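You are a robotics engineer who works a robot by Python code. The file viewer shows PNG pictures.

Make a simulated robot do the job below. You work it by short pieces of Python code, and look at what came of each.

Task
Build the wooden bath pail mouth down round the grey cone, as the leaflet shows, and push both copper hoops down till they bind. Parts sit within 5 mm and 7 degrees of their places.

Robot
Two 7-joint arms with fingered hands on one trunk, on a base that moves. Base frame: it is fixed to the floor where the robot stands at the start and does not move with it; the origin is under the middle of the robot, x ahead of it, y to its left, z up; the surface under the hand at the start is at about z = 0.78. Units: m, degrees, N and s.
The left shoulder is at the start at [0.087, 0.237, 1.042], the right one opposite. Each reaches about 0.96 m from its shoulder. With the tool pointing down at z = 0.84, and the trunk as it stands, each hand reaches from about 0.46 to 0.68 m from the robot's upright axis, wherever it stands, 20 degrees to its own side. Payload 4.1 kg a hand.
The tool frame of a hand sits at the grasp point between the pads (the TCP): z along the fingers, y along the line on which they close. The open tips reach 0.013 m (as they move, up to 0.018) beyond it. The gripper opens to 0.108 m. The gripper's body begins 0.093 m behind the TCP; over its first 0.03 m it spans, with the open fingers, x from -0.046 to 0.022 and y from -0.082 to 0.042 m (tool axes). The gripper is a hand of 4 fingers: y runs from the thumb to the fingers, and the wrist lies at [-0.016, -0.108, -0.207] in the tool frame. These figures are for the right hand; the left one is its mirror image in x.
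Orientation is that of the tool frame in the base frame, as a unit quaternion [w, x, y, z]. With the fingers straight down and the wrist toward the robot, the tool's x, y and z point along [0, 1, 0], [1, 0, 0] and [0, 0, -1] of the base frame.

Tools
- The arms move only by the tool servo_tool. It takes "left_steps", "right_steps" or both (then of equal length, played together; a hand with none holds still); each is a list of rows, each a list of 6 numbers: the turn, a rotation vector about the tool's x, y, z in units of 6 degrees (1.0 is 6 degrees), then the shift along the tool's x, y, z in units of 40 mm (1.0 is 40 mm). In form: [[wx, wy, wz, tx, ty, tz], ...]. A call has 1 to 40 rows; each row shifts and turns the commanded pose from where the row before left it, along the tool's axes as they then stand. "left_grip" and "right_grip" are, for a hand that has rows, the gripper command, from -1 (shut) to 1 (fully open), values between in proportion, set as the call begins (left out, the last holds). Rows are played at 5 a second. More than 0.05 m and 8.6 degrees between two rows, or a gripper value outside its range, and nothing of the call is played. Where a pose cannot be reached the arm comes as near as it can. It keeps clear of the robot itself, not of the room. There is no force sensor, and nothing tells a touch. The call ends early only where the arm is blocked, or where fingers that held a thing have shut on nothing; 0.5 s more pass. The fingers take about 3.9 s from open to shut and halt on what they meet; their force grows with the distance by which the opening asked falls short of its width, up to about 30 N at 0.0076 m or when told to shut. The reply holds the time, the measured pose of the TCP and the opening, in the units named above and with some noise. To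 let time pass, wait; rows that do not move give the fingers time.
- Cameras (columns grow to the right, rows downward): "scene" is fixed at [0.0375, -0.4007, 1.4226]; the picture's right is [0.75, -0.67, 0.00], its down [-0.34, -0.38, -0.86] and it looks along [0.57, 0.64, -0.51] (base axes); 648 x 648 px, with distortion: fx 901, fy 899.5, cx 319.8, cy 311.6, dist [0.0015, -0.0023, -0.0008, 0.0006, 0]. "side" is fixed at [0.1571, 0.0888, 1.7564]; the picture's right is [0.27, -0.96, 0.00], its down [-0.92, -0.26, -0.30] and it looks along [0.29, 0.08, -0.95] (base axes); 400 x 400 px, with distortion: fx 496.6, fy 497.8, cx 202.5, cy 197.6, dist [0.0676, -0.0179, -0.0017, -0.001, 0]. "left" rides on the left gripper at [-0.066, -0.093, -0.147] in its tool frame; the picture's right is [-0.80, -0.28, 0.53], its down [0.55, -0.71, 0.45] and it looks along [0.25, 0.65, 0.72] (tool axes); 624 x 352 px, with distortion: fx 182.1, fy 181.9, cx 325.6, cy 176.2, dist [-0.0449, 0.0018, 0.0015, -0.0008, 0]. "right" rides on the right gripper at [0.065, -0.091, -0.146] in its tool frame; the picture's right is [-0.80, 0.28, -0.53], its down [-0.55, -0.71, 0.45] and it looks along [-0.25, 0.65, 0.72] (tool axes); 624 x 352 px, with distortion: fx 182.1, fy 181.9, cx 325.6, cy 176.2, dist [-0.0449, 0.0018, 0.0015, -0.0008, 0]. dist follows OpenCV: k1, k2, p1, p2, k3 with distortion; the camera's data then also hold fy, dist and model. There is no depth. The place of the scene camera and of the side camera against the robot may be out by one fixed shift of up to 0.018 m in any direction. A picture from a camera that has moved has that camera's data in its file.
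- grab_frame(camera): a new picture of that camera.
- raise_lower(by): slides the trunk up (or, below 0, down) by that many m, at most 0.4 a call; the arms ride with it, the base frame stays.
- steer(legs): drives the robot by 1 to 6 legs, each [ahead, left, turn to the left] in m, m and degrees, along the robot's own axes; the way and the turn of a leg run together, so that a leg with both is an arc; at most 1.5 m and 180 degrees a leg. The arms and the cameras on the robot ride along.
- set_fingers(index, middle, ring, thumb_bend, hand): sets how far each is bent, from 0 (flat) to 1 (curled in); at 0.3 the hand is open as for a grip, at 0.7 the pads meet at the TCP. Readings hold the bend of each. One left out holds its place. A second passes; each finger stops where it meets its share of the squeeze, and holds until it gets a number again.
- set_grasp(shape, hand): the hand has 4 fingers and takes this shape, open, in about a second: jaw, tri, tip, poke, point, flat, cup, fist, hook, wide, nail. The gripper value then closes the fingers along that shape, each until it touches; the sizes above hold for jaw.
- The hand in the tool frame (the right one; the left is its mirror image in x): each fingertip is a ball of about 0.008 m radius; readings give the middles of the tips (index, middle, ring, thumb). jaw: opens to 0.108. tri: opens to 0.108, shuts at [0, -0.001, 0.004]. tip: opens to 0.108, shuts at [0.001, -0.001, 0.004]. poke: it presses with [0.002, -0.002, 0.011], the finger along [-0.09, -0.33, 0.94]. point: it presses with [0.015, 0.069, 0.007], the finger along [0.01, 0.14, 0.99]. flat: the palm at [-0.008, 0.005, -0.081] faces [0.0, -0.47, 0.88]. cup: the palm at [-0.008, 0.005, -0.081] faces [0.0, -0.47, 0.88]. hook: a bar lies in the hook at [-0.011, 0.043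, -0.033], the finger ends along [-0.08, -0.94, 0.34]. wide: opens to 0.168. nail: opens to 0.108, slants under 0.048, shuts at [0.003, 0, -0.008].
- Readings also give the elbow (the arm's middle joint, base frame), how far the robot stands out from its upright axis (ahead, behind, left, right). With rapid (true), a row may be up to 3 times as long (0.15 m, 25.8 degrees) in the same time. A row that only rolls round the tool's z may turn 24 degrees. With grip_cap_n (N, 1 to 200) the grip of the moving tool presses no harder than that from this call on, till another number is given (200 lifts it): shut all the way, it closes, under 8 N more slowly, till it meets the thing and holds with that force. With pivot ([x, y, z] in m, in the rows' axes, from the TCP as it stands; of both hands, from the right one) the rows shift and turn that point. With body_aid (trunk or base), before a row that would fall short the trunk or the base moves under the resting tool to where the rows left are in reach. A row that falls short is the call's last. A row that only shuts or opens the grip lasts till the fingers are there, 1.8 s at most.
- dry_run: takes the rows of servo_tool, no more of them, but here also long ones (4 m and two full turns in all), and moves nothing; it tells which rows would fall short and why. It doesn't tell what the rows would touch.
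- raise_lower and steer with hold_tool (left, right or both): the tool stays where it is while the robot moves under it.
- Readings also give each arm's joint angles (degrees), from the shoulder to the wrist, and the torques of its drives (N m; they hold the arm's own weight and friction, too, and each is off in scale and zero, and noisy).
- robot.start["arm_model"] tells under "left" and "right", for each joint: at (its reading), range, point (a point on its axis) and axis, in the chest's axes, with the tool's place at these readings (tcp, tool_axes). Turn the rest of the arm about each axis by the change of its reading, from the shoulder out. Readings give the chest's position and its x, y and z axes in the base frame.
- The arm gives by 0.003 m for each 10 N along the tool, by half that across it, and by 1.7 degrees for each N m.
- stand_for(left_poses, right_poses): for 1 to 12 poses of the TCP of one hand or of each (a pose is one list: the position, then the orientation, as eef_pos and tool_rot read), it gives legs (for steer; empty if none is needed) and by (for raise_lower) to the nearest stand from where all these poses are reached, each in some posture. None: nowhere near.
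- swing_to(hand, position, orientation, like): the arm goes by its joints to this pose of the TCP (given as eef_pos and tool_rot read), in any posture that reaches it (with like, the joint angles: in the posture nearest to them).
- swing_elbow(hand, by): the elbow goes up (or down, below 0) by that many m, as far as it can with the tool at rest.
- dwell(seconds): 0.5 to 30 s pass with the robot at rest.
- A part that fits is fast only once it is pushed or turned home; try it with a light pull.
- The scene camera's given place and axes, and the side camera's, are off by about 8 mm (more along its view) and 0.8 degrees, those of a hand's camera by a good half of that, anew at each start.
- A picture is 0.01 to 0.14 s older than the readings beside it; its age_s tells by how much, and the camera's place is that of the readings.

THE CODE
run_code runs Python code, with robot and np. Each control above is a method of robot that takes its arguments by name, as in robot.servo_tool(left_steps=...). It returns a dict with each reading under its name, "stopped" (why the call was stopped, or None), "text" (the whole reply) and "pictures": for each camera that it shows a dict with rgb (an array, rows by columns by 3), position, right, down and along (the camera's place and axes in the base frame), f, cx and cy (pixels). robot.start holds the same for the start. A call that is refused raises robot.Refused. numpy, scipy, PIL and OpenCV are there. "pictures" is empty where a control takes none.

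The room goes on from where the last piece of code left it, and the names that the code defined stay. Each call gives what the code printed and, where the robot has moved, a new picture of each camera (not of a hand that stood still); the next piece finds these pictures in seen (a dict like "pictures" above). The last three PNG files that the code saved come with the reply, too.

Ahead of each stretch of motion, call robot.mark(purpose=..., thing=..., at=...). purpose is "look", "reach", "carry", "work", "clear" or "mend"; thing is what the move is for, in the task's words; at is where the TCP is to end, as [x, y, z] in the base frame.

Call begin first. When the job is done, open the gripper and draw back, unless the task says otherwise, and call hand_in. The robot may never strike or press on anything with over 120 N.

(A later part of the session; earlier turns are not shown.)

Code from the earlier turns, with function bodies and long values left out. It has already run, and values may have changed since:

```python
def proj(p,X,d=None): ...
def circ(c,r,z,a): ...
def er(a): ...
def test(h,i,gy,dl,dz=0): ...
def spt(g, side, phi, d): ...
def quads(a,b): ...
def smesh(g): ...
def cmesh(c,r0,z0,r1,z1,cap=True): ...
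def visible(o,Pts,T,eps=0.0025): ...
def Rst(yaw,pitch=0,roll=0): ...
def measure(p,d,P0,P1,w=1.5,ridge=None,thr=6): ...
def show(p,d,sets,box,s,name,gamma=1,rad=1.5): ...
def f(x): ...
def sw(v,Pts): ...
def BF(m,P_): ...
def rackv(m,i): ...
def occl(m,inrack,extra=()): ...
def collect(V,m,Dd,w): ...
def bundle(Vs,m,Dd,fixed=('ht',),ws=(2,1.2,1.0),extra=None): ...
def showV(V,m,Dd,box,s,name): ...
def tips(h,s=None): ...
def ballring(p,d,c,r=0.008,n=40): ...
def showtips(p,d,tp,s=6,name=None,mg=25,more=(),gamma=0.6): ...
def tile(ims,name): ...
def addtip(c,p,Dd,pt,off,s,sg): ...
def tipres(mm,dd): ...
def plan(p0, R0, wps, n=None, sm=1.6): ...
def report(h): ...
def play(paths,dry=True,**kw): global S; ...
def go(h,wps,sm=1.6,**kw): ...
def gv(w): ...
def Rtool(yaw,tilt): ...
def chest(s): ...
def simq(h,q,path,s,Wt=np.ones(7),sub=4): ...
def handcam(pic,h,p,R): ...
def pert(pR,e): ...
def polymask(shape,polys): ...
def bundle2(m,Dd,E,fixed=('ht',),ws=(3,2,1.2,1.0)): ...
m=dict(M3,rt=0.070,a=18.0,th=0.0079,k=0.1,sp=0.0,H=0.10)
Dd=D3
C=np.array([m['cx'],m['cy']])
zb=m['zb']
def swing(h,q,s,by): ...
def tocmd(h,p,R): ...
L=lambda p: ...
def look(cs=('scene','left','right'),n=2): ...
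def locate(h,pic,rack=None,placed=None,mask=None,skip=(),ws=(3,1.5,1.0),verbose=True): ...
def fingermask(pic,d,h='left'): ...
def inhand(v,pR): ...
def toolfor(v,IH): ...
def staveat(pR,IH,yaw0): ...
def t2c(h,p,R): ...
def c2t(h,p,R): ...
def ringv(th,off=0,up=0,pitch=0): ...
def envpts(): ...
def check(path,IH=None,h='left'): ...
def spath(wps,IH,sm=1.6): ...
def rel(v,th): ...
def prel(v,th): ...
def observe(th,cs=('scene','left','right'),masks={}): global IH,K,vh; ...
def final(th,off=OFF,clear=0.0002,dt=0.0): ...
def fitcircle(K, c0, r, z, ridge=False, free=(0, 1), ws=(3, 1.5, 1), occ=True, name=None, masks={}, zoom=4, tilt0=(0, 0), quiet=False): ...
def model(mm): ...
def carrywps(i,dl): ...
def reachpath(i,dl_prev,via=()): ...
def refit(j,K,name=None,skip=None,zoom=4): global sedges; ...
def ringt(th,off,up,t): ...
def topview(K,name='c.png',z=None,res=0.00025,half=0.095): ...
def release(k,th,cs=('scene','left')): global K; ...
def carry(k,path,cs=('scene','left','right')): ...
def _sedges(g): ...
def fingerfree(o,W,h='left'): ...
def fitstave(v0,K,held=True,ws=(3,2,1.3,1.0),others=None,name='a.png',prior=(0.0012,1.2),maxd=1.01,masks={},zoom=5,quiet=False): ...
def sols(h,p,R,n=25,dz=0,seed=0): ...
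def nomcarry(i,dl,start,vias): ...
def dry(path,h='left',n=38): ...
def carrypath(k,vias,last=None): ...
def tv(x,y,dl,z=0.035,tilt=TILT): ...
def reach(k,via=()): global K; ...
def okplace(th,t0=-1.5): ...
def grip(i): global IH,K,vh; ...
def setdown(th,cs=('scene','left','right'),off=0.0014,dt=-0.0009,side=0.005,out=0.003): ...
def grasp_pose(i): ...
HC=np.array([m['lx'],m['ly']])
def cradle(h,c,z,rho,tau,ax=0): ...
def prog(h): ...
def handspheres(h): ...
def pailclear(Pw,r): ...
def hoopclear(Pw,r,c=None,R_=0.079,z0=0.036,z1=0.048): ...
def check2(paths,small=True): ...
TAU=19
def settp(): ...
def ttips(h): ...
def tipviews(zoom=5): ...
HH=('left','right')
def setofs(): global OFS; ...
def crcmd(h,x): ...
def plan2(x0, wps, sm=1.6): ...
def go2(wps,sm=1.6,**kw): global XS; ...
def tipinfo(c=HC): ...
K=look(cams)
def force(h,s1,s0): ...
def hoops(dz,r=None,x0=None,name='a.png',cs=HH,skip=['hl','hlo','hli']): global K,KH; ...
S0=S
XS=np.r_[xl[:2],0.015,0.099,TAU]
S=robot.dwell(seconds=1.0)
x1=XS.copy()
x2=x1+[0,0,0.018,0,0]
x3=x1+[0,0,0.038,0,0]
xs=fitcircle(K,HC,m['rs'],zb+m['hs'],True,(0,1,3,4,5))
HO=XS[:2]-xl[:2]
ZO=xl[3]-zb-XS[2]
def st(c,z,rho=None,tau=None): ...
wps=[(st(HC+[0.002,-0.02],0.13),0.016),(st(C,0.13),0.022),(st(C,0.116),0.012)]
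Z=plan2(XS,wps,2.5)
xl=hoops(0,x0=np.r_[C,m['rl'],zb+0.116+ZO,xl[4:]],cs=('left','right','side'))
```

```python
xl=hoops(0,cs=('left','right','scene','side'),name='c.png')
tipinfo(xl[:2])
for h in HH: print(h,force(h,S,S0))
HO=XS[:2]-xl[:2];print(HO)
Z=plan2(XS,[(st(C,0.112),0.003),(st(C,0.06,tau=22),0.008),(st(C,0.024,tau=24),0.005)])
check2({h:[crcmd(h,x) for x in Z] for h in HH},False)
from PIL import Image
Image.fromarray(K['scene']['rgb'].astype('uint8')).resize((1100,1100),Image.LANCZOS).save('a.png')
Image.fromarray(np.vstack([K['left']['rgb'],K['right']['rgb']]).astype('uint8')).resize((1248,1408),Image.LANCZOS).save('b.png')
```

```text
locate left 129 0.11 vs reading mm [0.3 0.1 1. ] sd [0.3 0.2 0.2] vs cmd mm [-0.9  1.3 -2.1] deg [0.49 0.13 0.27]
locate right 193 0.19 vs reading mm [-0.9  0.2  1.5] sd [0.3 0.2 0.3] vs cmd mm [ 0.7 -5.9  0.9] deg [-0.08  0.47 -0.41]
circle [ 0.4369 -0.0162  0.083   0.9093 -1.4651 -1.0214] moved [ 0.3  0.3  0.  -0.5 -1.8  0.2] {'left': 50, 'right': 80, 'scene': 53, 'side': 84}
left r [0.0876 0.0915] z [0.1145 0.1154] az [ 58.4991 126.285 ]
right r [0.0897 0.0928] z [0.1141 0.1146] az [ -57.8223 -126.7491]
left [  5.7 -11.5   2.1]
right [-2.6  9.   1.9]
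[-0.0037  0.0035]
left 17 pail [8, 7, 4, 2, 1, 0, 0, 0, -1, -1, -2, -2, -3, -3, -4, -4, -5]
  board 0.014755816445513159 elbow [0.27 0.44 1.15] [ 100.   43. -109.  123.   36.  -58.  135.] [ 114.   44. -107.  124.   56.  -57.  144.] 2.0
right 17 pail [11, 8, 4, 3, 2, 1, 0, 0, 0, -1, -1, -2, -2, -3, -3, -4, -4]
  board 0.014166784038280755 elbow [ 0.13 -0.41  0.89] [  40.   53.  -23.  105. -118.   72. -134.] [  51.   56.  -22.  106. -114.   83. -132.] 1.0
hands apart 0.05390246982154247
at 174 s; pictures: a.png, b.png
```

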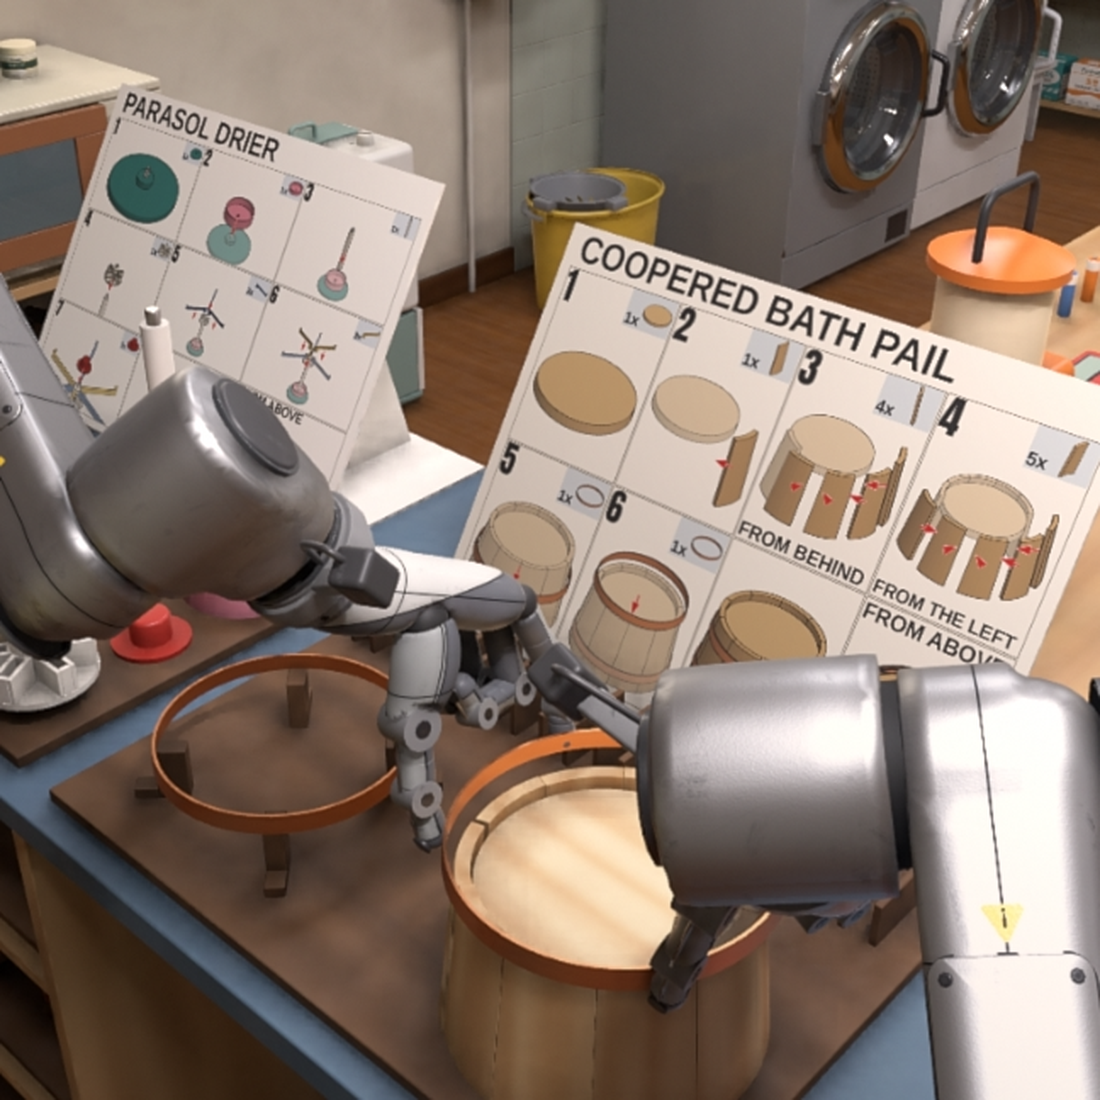

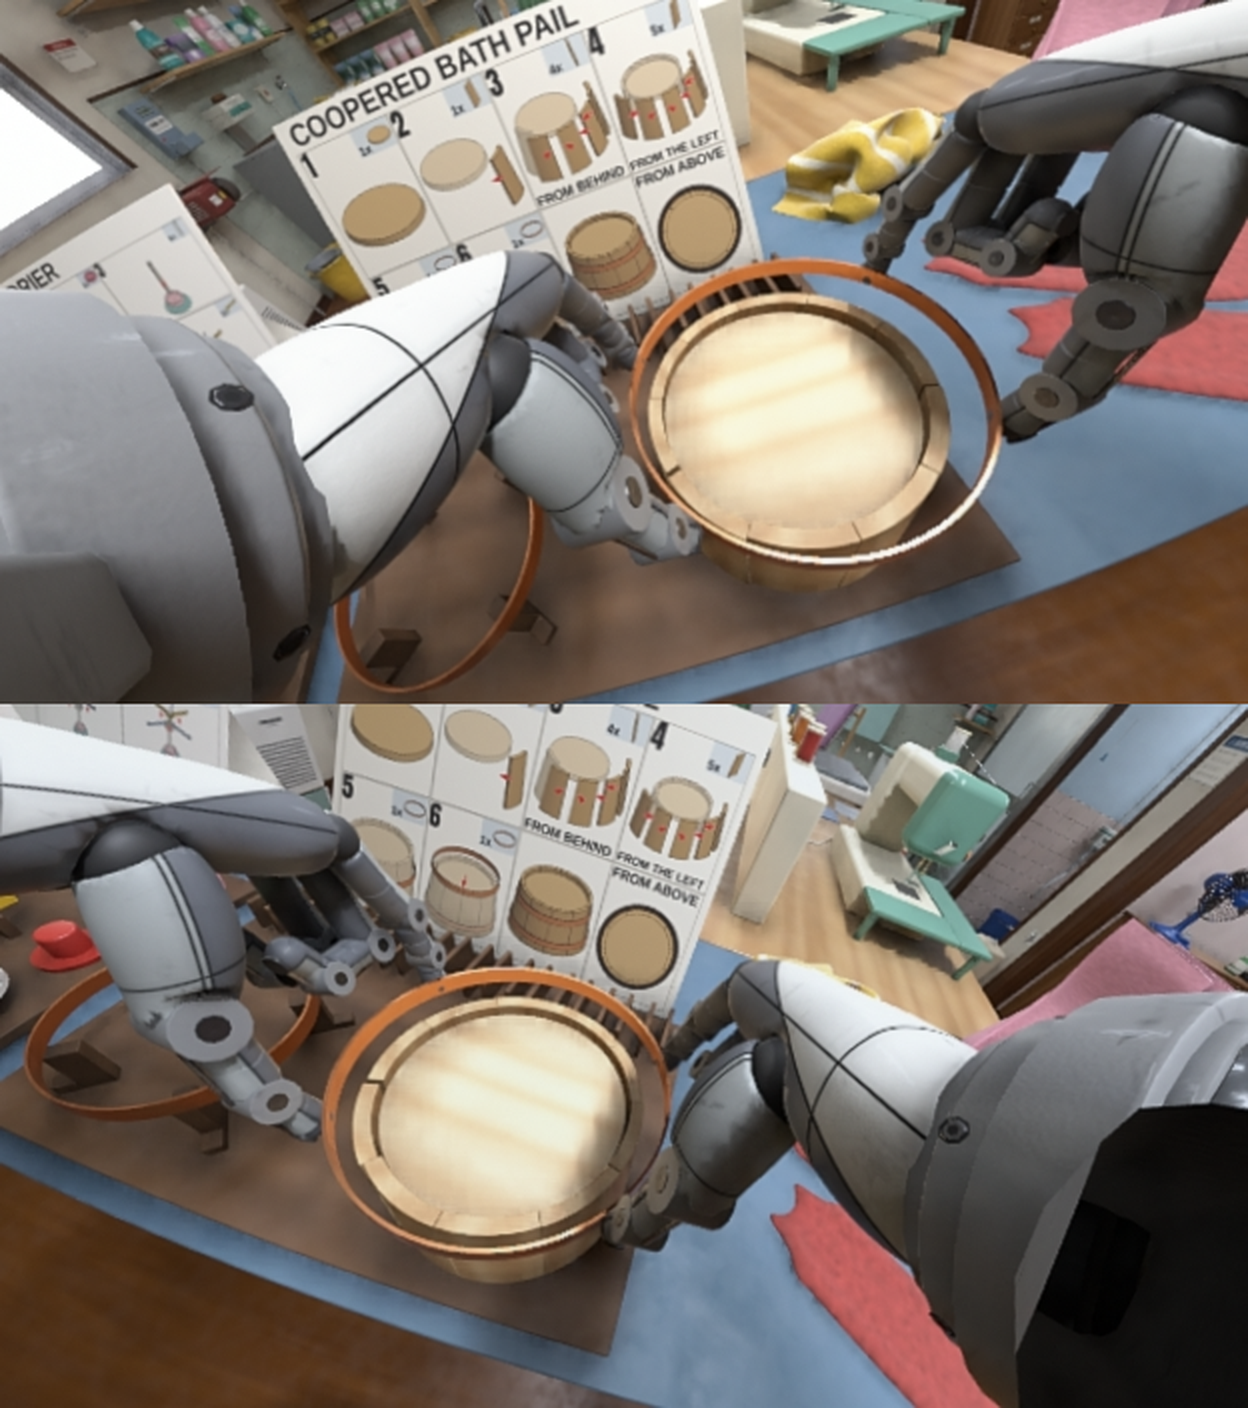

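```python
for tau in (19,22,24,28):
  for h in HH:
    sp=handspheres(h);o=[]
    for z in (0.09,0.07,0.05,0.04,0.03,0.02):
        p,R=cradle(h,C,zb+z,0.090,tau);w=sp[:,:3]@R.T+p;cl=pailclear(w,sp[:,3]);i=cl.argmin();o.append((int(cl[i]*1e3),int(i)))
    print(tau,h,o)
print(handspheres('left'))
```

```text
19 left [(7, 1), (5, 1), (3, 1), (2, 1), (1, 1), (0, 1)]
19 right [(8, 1), (5, 1), (3, 1), (2, 1), (1, 1), (0, 1)]
22 left [(8, 1), (5, 1), (3, 1), (2, 1), (1, 1), (0, 1)]
22 right [(8, 1), (6, 1), (4, 1), (3, 1), (2, 1), (1, 1)]
24 left [(8, 1), (6, 1), (4, 1), (3, 1), (2, 1), (1, 1)]
24 right [(9, 1), (6, 1), (4, 1), (3, 1), (2, 1), (1, 1)]
28 left [(9, 1), (7, 1), (5, 1), (4, 1), (3, 1), (2, 1)]
28 right [(9, 1), (7, 1), (5, 1), (4, 1), (3, 1), (2, 1)]
[[-0.0024  0.0519 -0.0116  0.01  ]
 [ 0.0036 -0.047  -0.0146  0.0108]
 [-0.0043  0.0532 -0.0243  0.01  ]
 [ 0.0017 -0.0456 -0.0287  0.0122]
 [-0.0062  0.0517 -0.037   0.01  ]
 [-0.0002 -0.0442 -0.0428  0.0137]
 [-0.0082  0.0473 -0.0497  0.01  ]
 [-0.0022 -0.0428 -0.0568  0.0151]
 [-0.0101  0.0404 -0.0623  0.01  ]
 [-0.0041 -0.0414 -0.0709  0.0166]
 [-0.012   0.032  -0.075   0.01  ]
 [-0.006  -0.04   -0.085   0.018 ]
 [ 0.01    0.03   -0.025   0.011 ]
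 [ 0.032   0.028  -0.03    0.011 ]
 [ 0.038   0.025  -0.07    0.013 ]
 [ 0.025   0.     -0.1     0.027 ]
 [-0.      0.     -0.1     0.024 ]
 [ 0.014  -0.035  -0.118   0.037 ]
 [ 0.016  -0.065  -0.15    0.04  ]
 [ 0.016  -0.108  -0.207   0.075 ]
 [-0.065  -0.095  -0.152   0.026 ]]
at 174 s; pictures: none, as the robot has not moved
```

```python
robot.mark(purpose='carry',thing='large copper hoop',at=[float(v) for v in crcmd('left',st(C,0.03,tau=21))[0]])
go2([(st(C,0.111),0.003),(st(C,0.068,tau=21),0.007)],1.6)
xl=hoops(-0.048,x0=np.r_[C,xl[2:]],cs=('left','right','scene','side'),name='a.png')
tipinfo(xl[:2]);print('off',(xl[:2]-C)*1e3,'top',xl[3]-zb)
for h in HH: print(h,force(h,S,S0))
```

```text
left t 176.2 stop None p [0.4263 0.0594 0.862 ] err mm [-0.2  3.  -3.2] deg [0.32 0.13 0.52] w 0.0805 
  q [107.8, 43.2, -108.9, 124.4, 45.9, -58.6, 140.8] tips [[0.0016, 0.0495, 0.0045], [0.0083, -0.0045, -0.0522], [0.0271, -0.0074, -0.0602], [0.0066, -0.0503, 0.0021]] chest [-0.1749, 0.1005, 1.0338]
right t 176.2 stop None p [ 0.4418 -0.0838  0.8617] err mm [ 1.4 -4.3  0.2] deg [ 0.    0.25 -0.39] w 0.0831 
  q [45.0, 55.0, -21.8, 106.2, -116.0, 78.1, -132.7] tips [[-0.0026, 0.051, 0.0042], [-0.0086, -0.0032, -0.0612], [-0.0272, -0.0057, -0.0687], [-0.0056, -0.0516, 0.0019]] chest [-0.1749, 0.1005, 1.0338]
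torques [21.77, 0.54, 11.31, -0.18, -2.57, 1.77, 0.42] [21.09, 4.4, 7.75, 5.55, 2.45, -2.4, 0.8]
locate left 111 0.11 vs reading mm [-0.3 -0.2  1.5] sd [0.2 0.2 0.2] vs cmd mm [-0.5  2.8 -1.7] deg [0.38 0.15 0.49]
locate right 166 0.2 vs reading mm [-0.7 -0.7  1.1] sd [0.2 0.2 0.2] vs cmd mm [ 0.7 -5.   1.4] deg [ 0.16  0.44 -0.52]
circle [ 0.4362 -0.0125  0.083   0.8641 -0.5867 -0.1667] moved [-0.3  0.7  0.   2.8  0.9  0.9] {'left': 35, 'right': 32, 'scene': 46, 'side': 56}
left r [0.0887 0.0916] z [0.0669 0.0678] az [ 58.4265 125.7241]
right r [0.0902 0.0914] z [0.0655 0.0683] az [ -57.4863 -126.3357]
off [-0.2554  0.6725] top 0.07244616428415707
left [  3.6 -10.4   2.7]
right [-2.8  8.7  2.6]
at 176 s; pictures: scene, right, left, side
```

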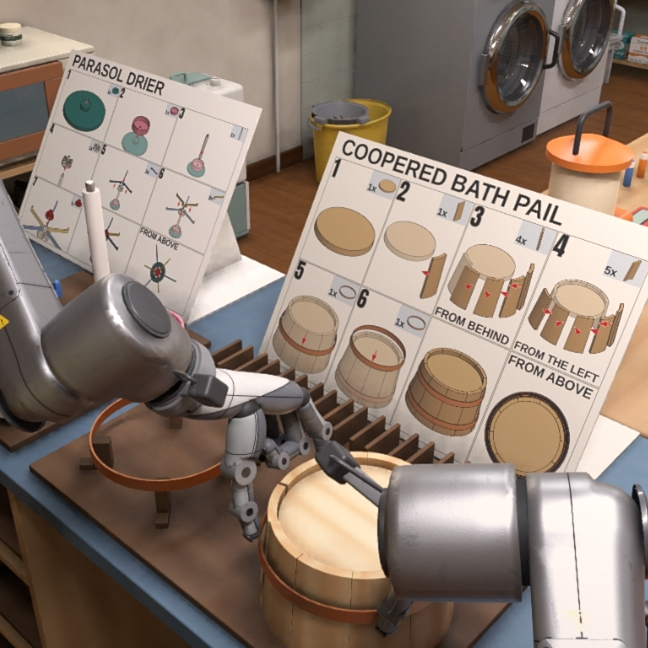

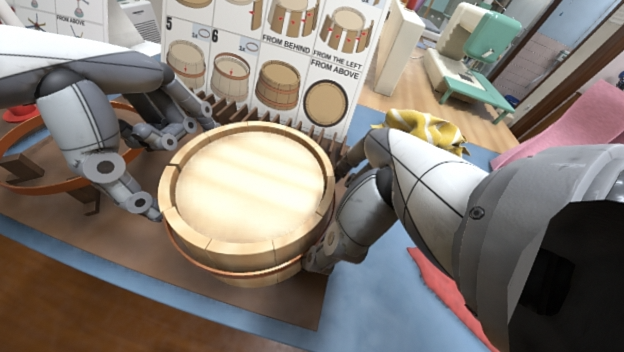

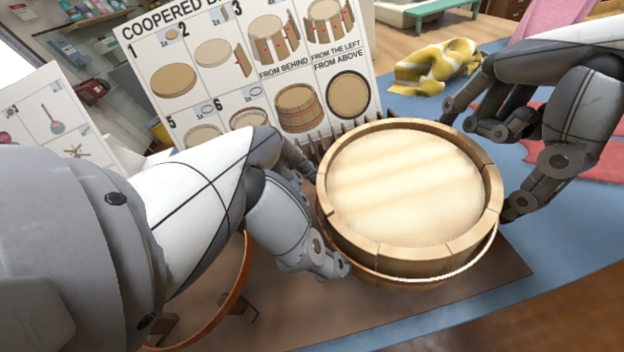

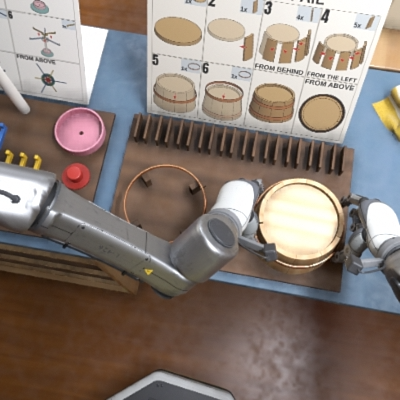

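```python
SA=S
robot.mark(purpose='work',thing='large copper hoop',at=[float(v) for v in crcmd('left',st(C,0.02))[0]])
go2([(st(C+[0.0002,-0.0005],0.048,0.0832),0.006),(st(C+[0.0002,-0.0005],0.026,0.0825),0.003)],1.6)
xl=hoops(-0.042,x0=np.r_[C,xl[2:]],cs=('left','right','scene','side'),name='c.png')
tipinfo(xl[:2]);print('off',(xl[:2]-C)*1e3,'top',xl[3]-zb)
for h in HH: print(h,force(h,S,S0),force(h,S,SA))
def big():
    Image.fromarray(K['scene']['rgb'][400:,200:520].astype('uint8')).resize((1280,992),Image.LANCZOS).save('a.png')
    Image.fromarray(np.vstack([K['left']['rgb'][90:330,260:580],K['right']['rgb'][90:330,90:410]]).astype('uint8')).resize((960,1440),Image.LANCZOS).save('b.png')
big()
```

```text
left t 179.3 stop None p [0.426  0.0565 0.8214] err mm [-0.9  2.7 -1.8] deg [0.49 0.13 0.43] w 0.0806 
  q [103.3, 40.8, -110.6, 122.7, 40.0, -59.2, 143.4] tips [[0.003, 0.0504, 0.0026], [0.0083, -0.0045, -0.0522], [0.0271, -0.0074, -0.0602], [0.0064, -0.0517, 0.0016]] chest [-0.1748, 0.1005, 1.0342]
right t 179.3 stop None p [ 0.4419 -0.0849  0.8204] err mm [ 1.5 -7.   0.9] deg [-0.06  0.16 -0.32] w 0.0855 
  q [41.1, 54.2, -23.7, 106.1, -119.0, 73.8, -133.5] tips [[-0.0026, 0.051, 0.0042], [-0.0086, -0.0032, -0.0612], [-0.0272, -0.0057, -0.0687], [-0.0056, -0.0516, 0.0019]] chest [-0.1748, 0.1005, 1.0342]
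torques [23.44, -0.13, 13.11, 0.67, -3.12, 2.33, 0.66] [20.43, 1.91, 7.12, 7.91, 3.46, -2.75, 1.0]
locate left 92 0.1 vs reading mm [ 0.3  0.9 -0.2] sd [0.1 0.2 0.2] vs cmd mm [-0.6  3.6 -2. ] deg [0.58 0.29 0.38]
locate right 120 0.1 vs reading mm [-0.7  0.2 -0.5] sd [0.2 0.2 0.2] vs cmd mm [ 0.8 -6.8  0.4] deg [ 0.1   0.14 -0.53]
circle [ 0.4364 -0.0136  0.083   0.8235  0.019  -1.0159] moved [-0.  -0.5  0.   1.4  0.6 -0.8] {'left': 31, 'right': 25, 'scene': 21, 'side': 33}
left r [0.0903 0.0919] z [0.0257 0.0262] az [ 58.4156 126.6502]
right r [0.0894 0.0907] z [0.0229 0.0251] az [ -57.21   -126.6819]
off [-0.0263 -0.4519] top 0.03185126378277159
left [  2.7 -13.2   4.5] [-1.6 -2.2  2.9]
right [-4.7 13.1  2.7] [-1.9  4.7 -0.3]
at 179 s; pictures: scene, right, left, side, a.png, b.png
```

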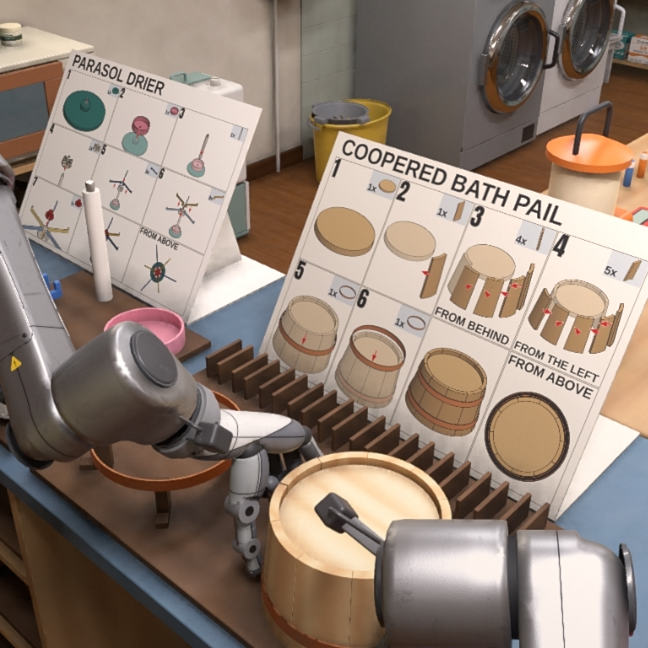

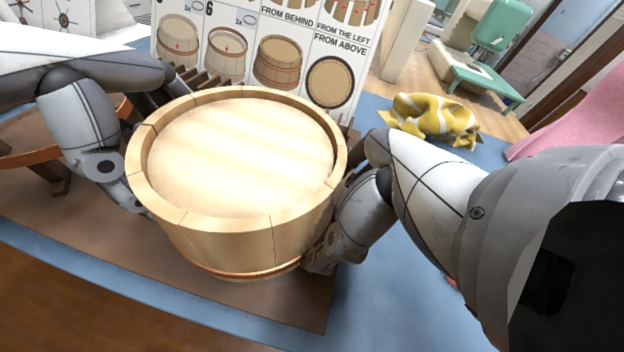

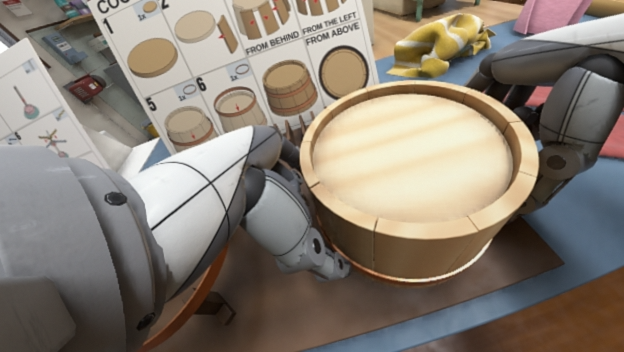

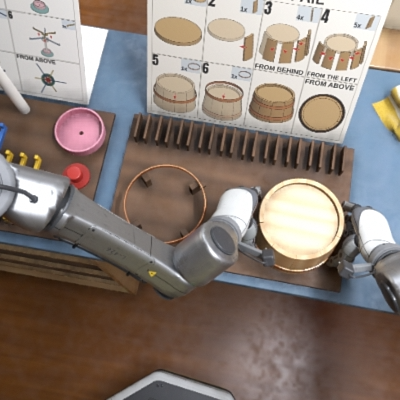

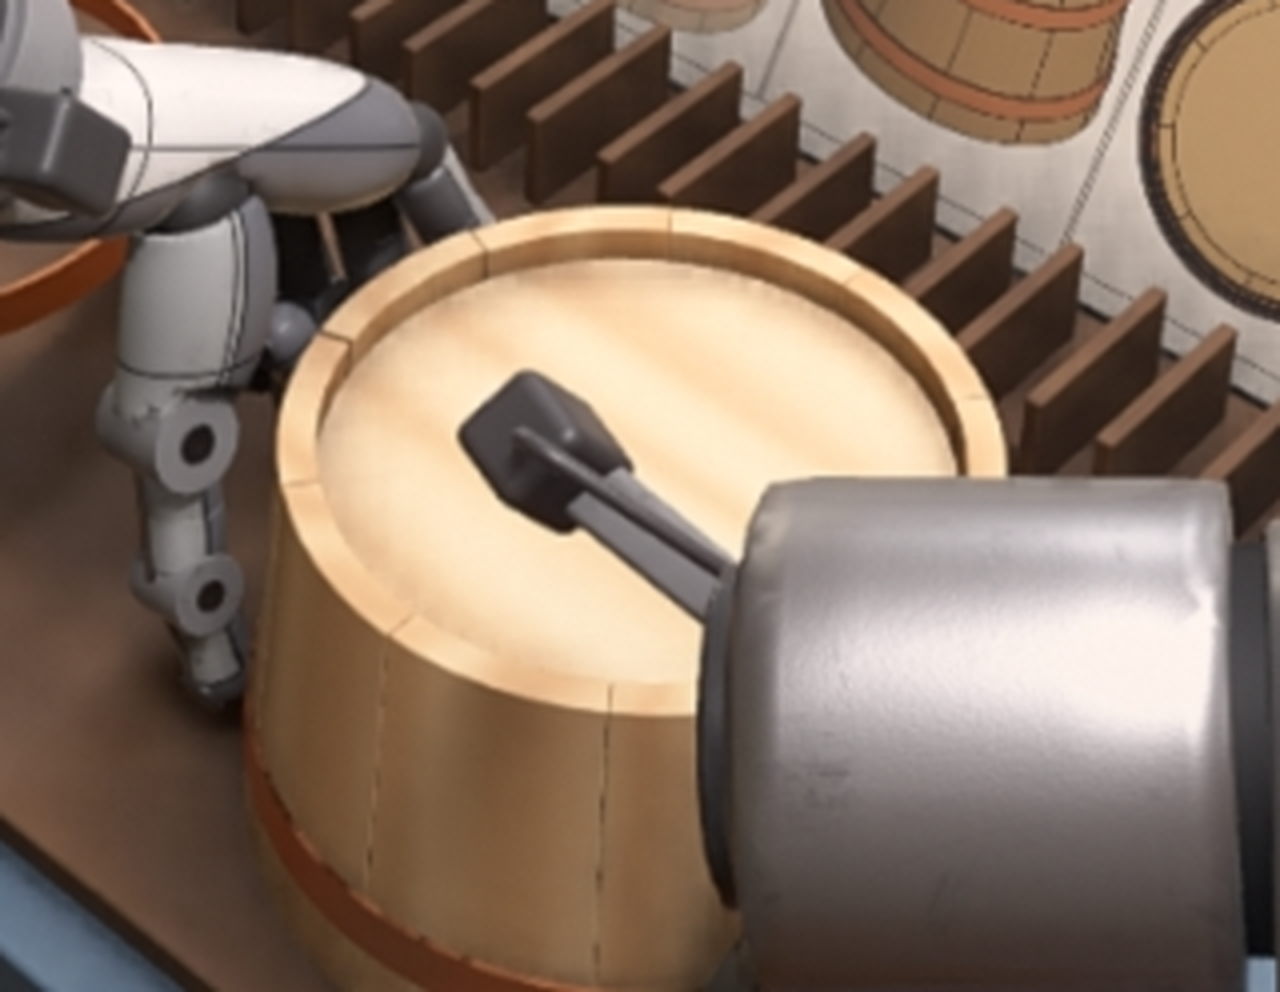

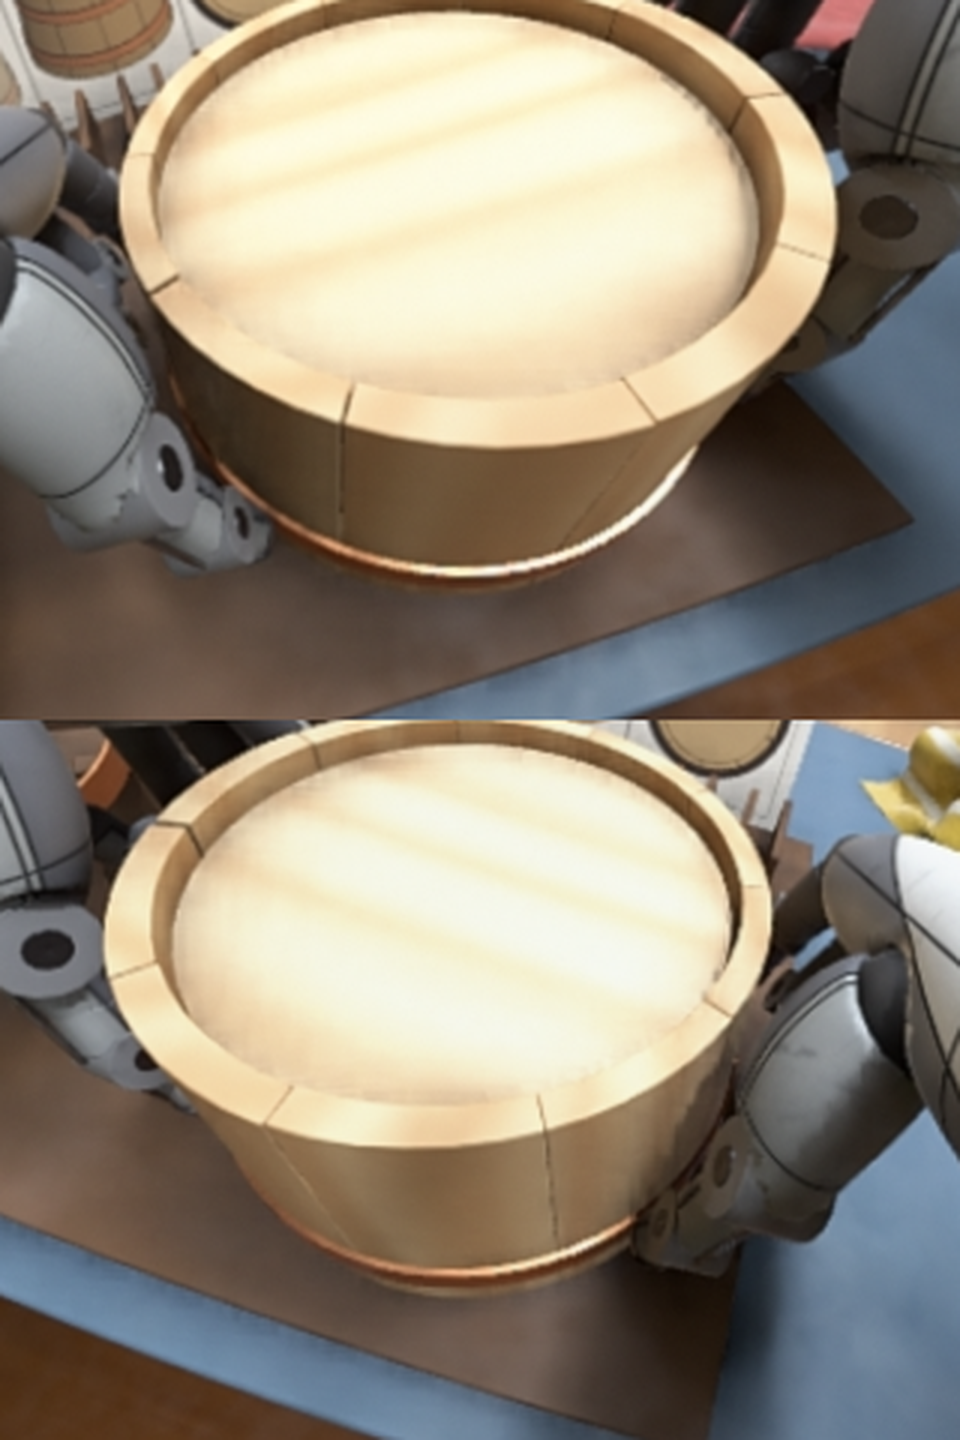

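```python
SB=S;KB=K
CC=C+[0.0002,-0.0003]
go2([(st(CC,0.0235,0.0800),0.002),(st(CC,0.0195,0.0795),0.0015)],1.4)
xl=hoops(-0.004,x0=np.r_[C,xl[2:]],cs=('left','right','scene','side'),name='c.png')
tipinfo(xl[:2]);print('off',(xl[:2]-C)*1e3,'top',xl[3]-zb)
for h in HH: print(h,force(h,S,S0),force(h,S,SB))
big()
```

```text
left t 180.8 stop None p [0.4267 0.0566 0.8136] err mm [-0.6  6.3 -3.1] deg [0.57 0.19 0.26] w 0.0815 
  q [102.5, 40.2, -110.6, 122.2, 39.3, -59.3, 143.3] tips [[0.0042, 0.0513, 0.0028], [0.0083, -0.0045, -0.0522], [0.0271, -0.0074, -0.0602], [0.0064, -0.0517, 0.0016]] chest [-0.1754, 0.1008, 1.0343]
right t 180.8 stop None p [ 0.4429 -0.0825  0.8136] err mm [ 2.9 -8.5  0.6] deg [-0.15  0.03 -0.1 ] w 0.0856 
  q [40.8, 54.0, -24.0, 106.0, -119.4, 73.3, -133.8] tips [[-0.0037, 0.0513, 0.0041], [-0.0086, -0.0032, -0.0612], [-0.0272, -0.0057, -0.0687], [-0.0067, -0.0526, 0.0026]] chest [-0.1754, 0.1008, 1.0343]
torques [23.42, -3.54, 14.76, 1.04, -3.47, 3.52, 1.04] [20.82, -1.69, 6.07, 8.78, 4.4, -3.25, 1.31]
locate left 82 0.1 vs reading mm [-0.3  0.2  1.2] sd [0.2 0.2 0.1] vs cmd mm [-0.9  6.5 -2. ] deg [0.73 0.19 0.21]
locate right 121 0.22 vs reading mm [-2.2  0.1  1.2] sd [0.2 0.2 0.2] vs cmd mm [ 0.8 -8.4  1.8] deg [ 0.01  0.1  -0.14]
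circle [ 0.4362 -0.013   0.083   0.823  -1.3592 -4.3198] moved [-0.2  0.2  0.   3.5 -1.4 -3.3] {'left': 29, 'right': 27, 'scene': 20, 'side': 36}
left r [0.0906 0.0909] z [0.0188 0.0196] az [ 57.7927 126.9844]
right r [0.0887 0.0909] z [0.0175 0.0189] az [ -56.7678 -127.4579]
off [-0.241   0.1846] top 0.03135826689685528
left [  4.5 -20.8   1.1] [ 1.7 -7.5 -3.3]
right [-4.9 19.   1.4] [-0.1  6.  -1.4]
at 181 s; pictures: scene, right, left, side, a.png, b.png
```

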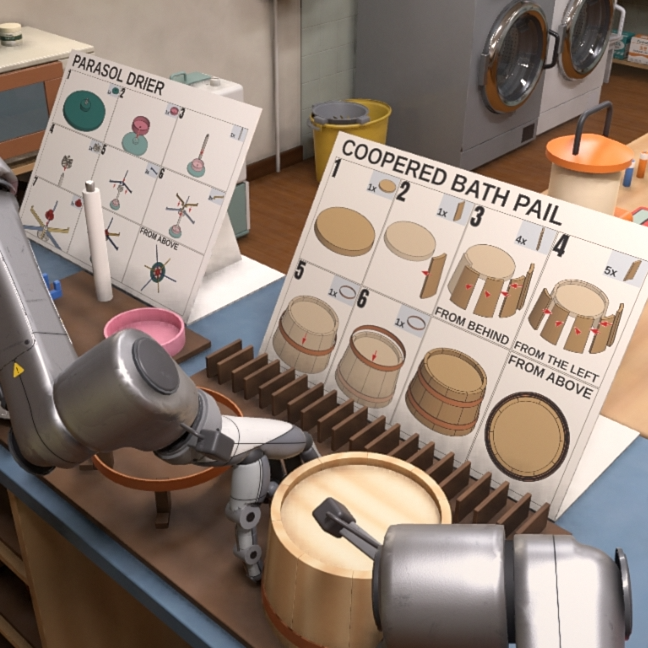

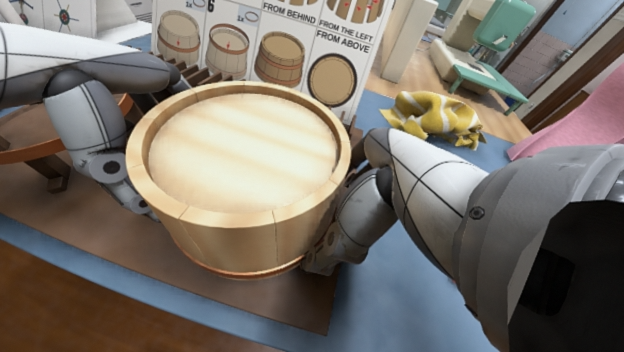

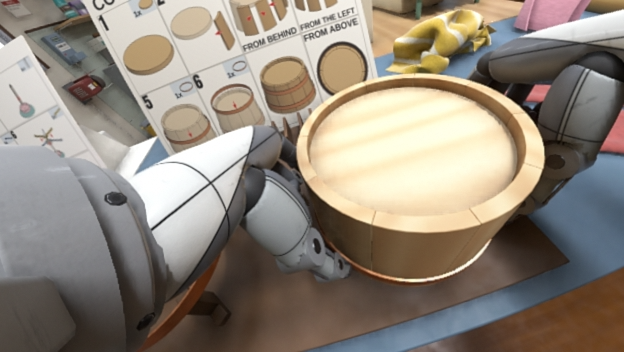

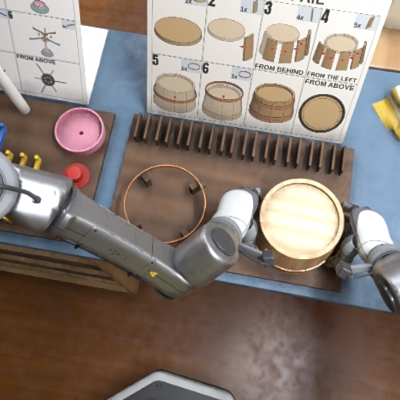

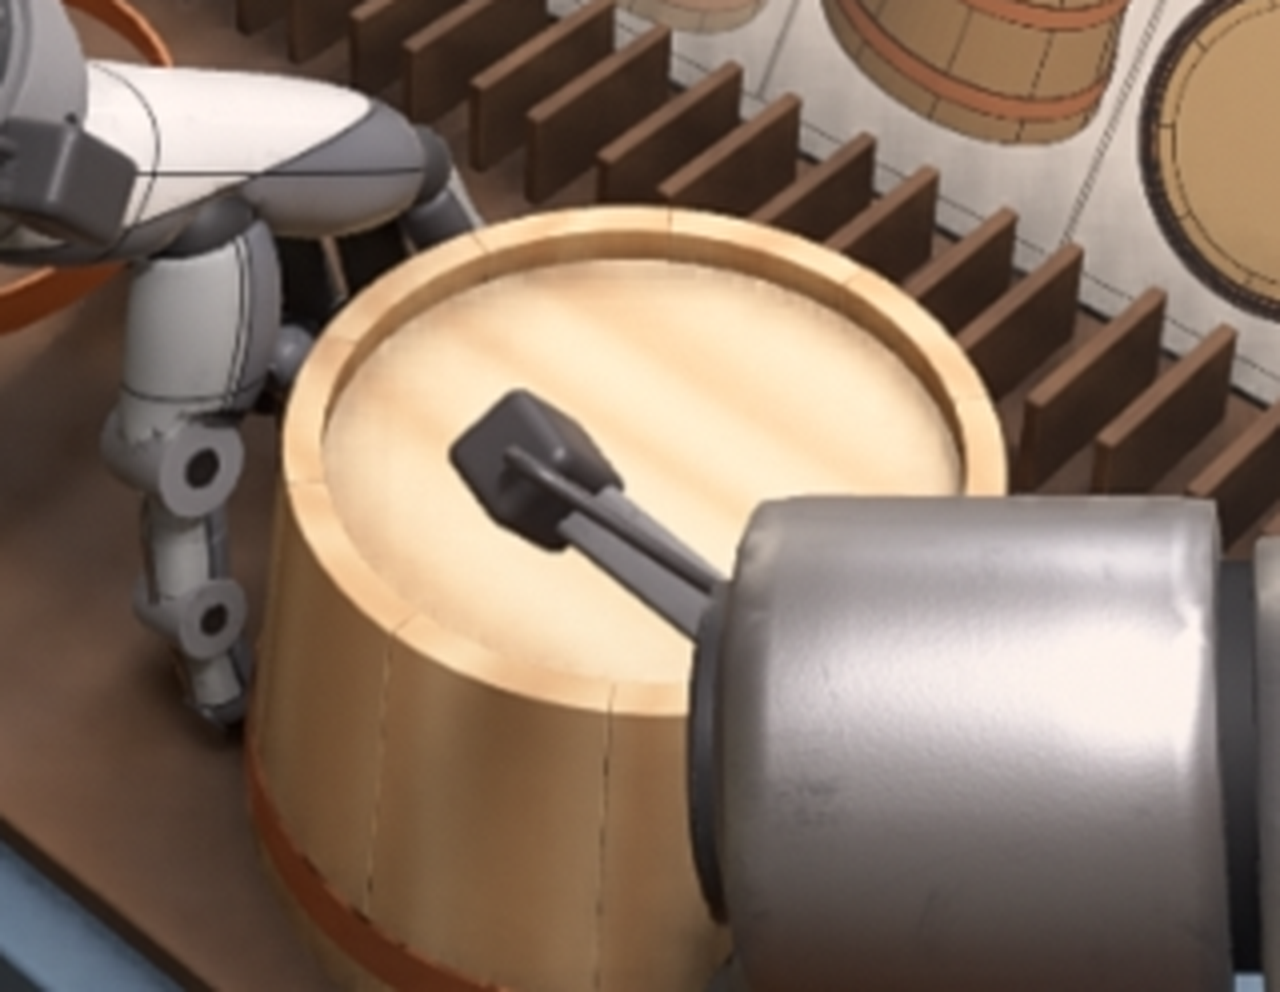

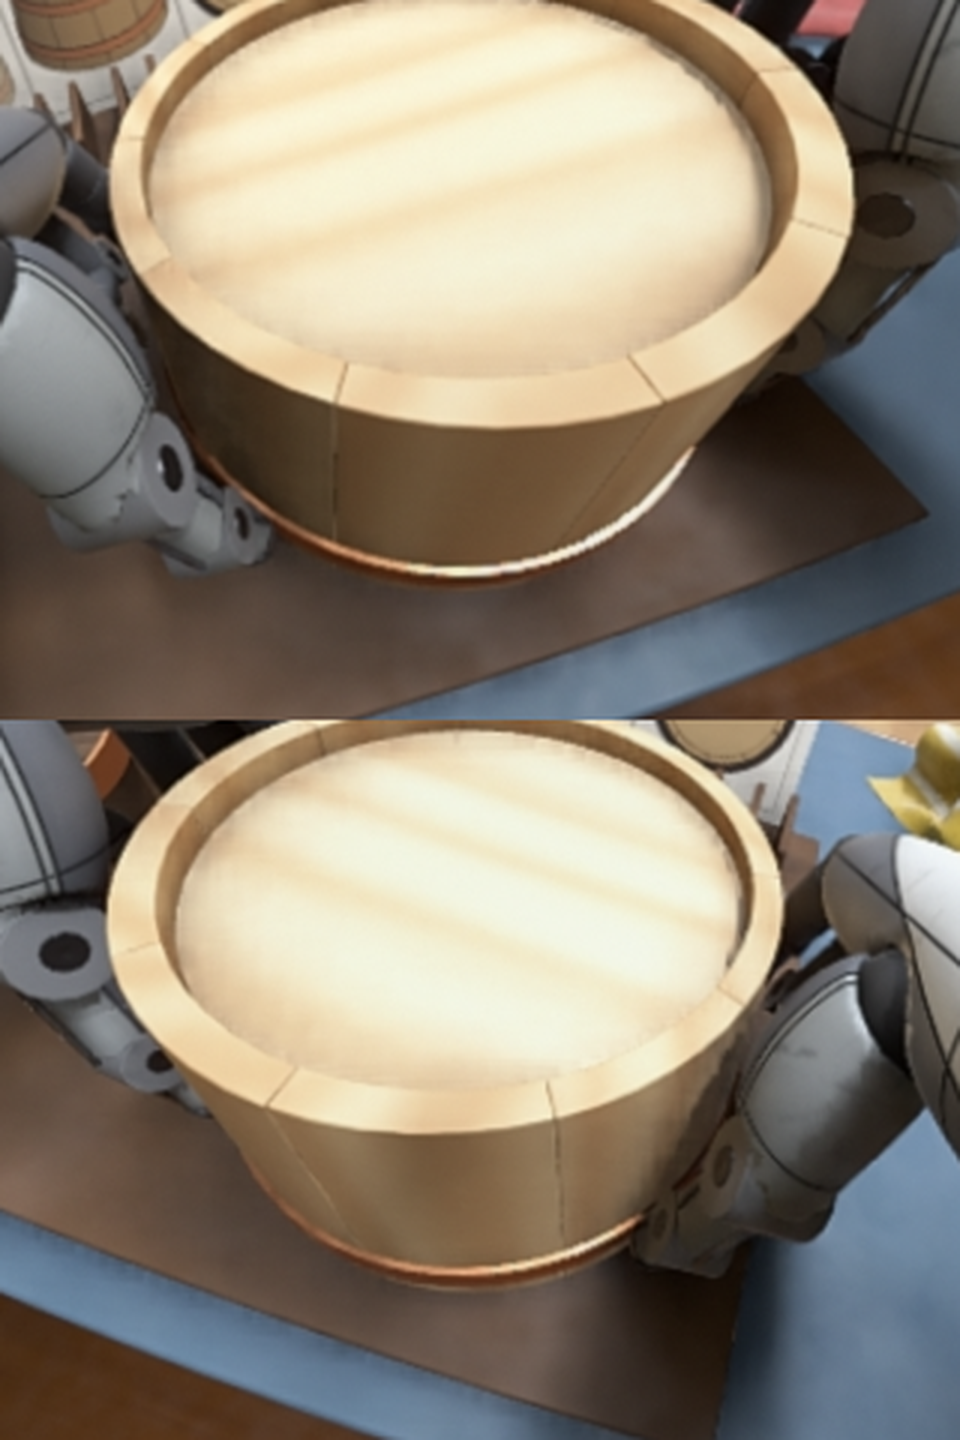

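```python
for KK in (KB,K):
  for cs in (('scene',),('left',),('right',),('left','right','scene')):
    x=fitcircle({c:KK[c] for c in cs},C,0.083,zb+(0.0305 if KK is KB else 0.025),True,(3,),name='c.png',quiet=True);print(cs,x[3]-zb)
ims=[]
for c,box in (('scene',(240,520,400,648)),('left',(320,220,510,310)),('right',(150,210,340,300)),('side',(240,160,360,290))):
    P=[(proj(K[c],circ(C,r,zb+z,np.arange(0,360,4.)),Dd[c]),col) for r,z,col in ((0.084,0.025,'lime'),(0.0852,0.013,'cyan'),(0.0845,0,'blue'))]
    ims.append(show(K[c],Dd[c],P,box,6,None,0.7,1.2))
tile(ims,'a.png')
```

```text
('scene',) 0.03052661845661153
('left',) 0.031648525723857124
('right',) 0.028403753640728224
('left', 'right', 'scene') 0.030435337248291505
('scene',) 0.027506400577584578
('left',) 0.024533168579440434
('right',) 0.025419425993047695
('left', 'right', 'scene') 0.02552353917579142
at 181 s; pictures: none, as the robot has not moved
```

View a.png

```text
The path a.png is not an absolute path, it should start with `/`. Maybe you meant /a.png?
```

```python
import os; print(os.getcwd())
Image.open('a.png').save('d.png')
print(S['text'])
```

```text
/workdir/runs/start0
clock: 180.8
left_eef_pos: [0.4267, 0.0566, 0.8136]
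left_tool_rot: [0.133, 0.636, 0.751, -0.116]
left_width: 0.0815
left_shape: tip
left_bend: [0.38, 0.94, 0.96, 0.4]
left_fingertips: [[0.0042, 0.0513, 0.0028], [0.0083, -0.0045, -0.0522], [0.0271, -0.0074, -0.0602], [0.0064, -0.0517, 0.0016]]
left_joint angles: [102.5, 40.2, -110.6, 122.2, 39.3, -59.3, 143.3]
left_joint torques: [23.42, -3.54, 14.76, 1.04, -3.47, 3.52, 1.04]
left_elbow: [0.2717, 0.4287, 1.1605]
right_eef_pos: [0.4429, -0.0825, 0.8136]
right_tool_rot: [-0.133, 0.679, 0.712, 0.12]
right_width: 0.0856
right_shape: tip
right_bend: [0.37, 1.0, 1.0, 0.38]
right_fingertips: [[-0.0037, 0.0513, 0.0041], [-0.0086, -0.0032, -0.0612], [-0.0272, -0.0057, -0.0687], [-0.0067, -0.0526, 0.0026]]
right_joint angles: [40.8, 54.0, -24.0, 106.0, -119.4, 73.3, -133.8]
right_joint torques: [20.82, -1.69, 6.07, 8.78, 4.4, -3.25, 1.31]
right_elbow: [0.1298, -0.4117, 0.8954]
left joints allow a turn about the tool's z of: [360.0, -120.0]
right joints allow a turn about the tool's z of: [330.0, -20.0]
trunk travel left (down, up): [-0.541, 0.399]
robot x, y, heading: [-0.1762, 0.0993, -0.2]
stands out: [0.685, 0.289, 0.403, 0.598]
chest position: [-0.1754, 0.1008, 1.0343]
chest axes: [[1.0, -0.0046, -0.0038], [0.0046, 1.0, 0.0007], [0.0038, -0.0007, 1.0]]
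at 181 s; pictures: none, as the robot has not moved
```

```python
def vt(ims,name):
    o=Image.new('RGB',(max(i.width for i in ims),sum(i.height for i in ims)));y=0
    for i in ims:o.paste(i,(0,y));y+=i.height
    o.save(name)
tile([ims[0],ims[3]],'a.png');vt(ims[1:3],'b.png')
```

```text
at 181 s; pictures: a.png, b.png
```

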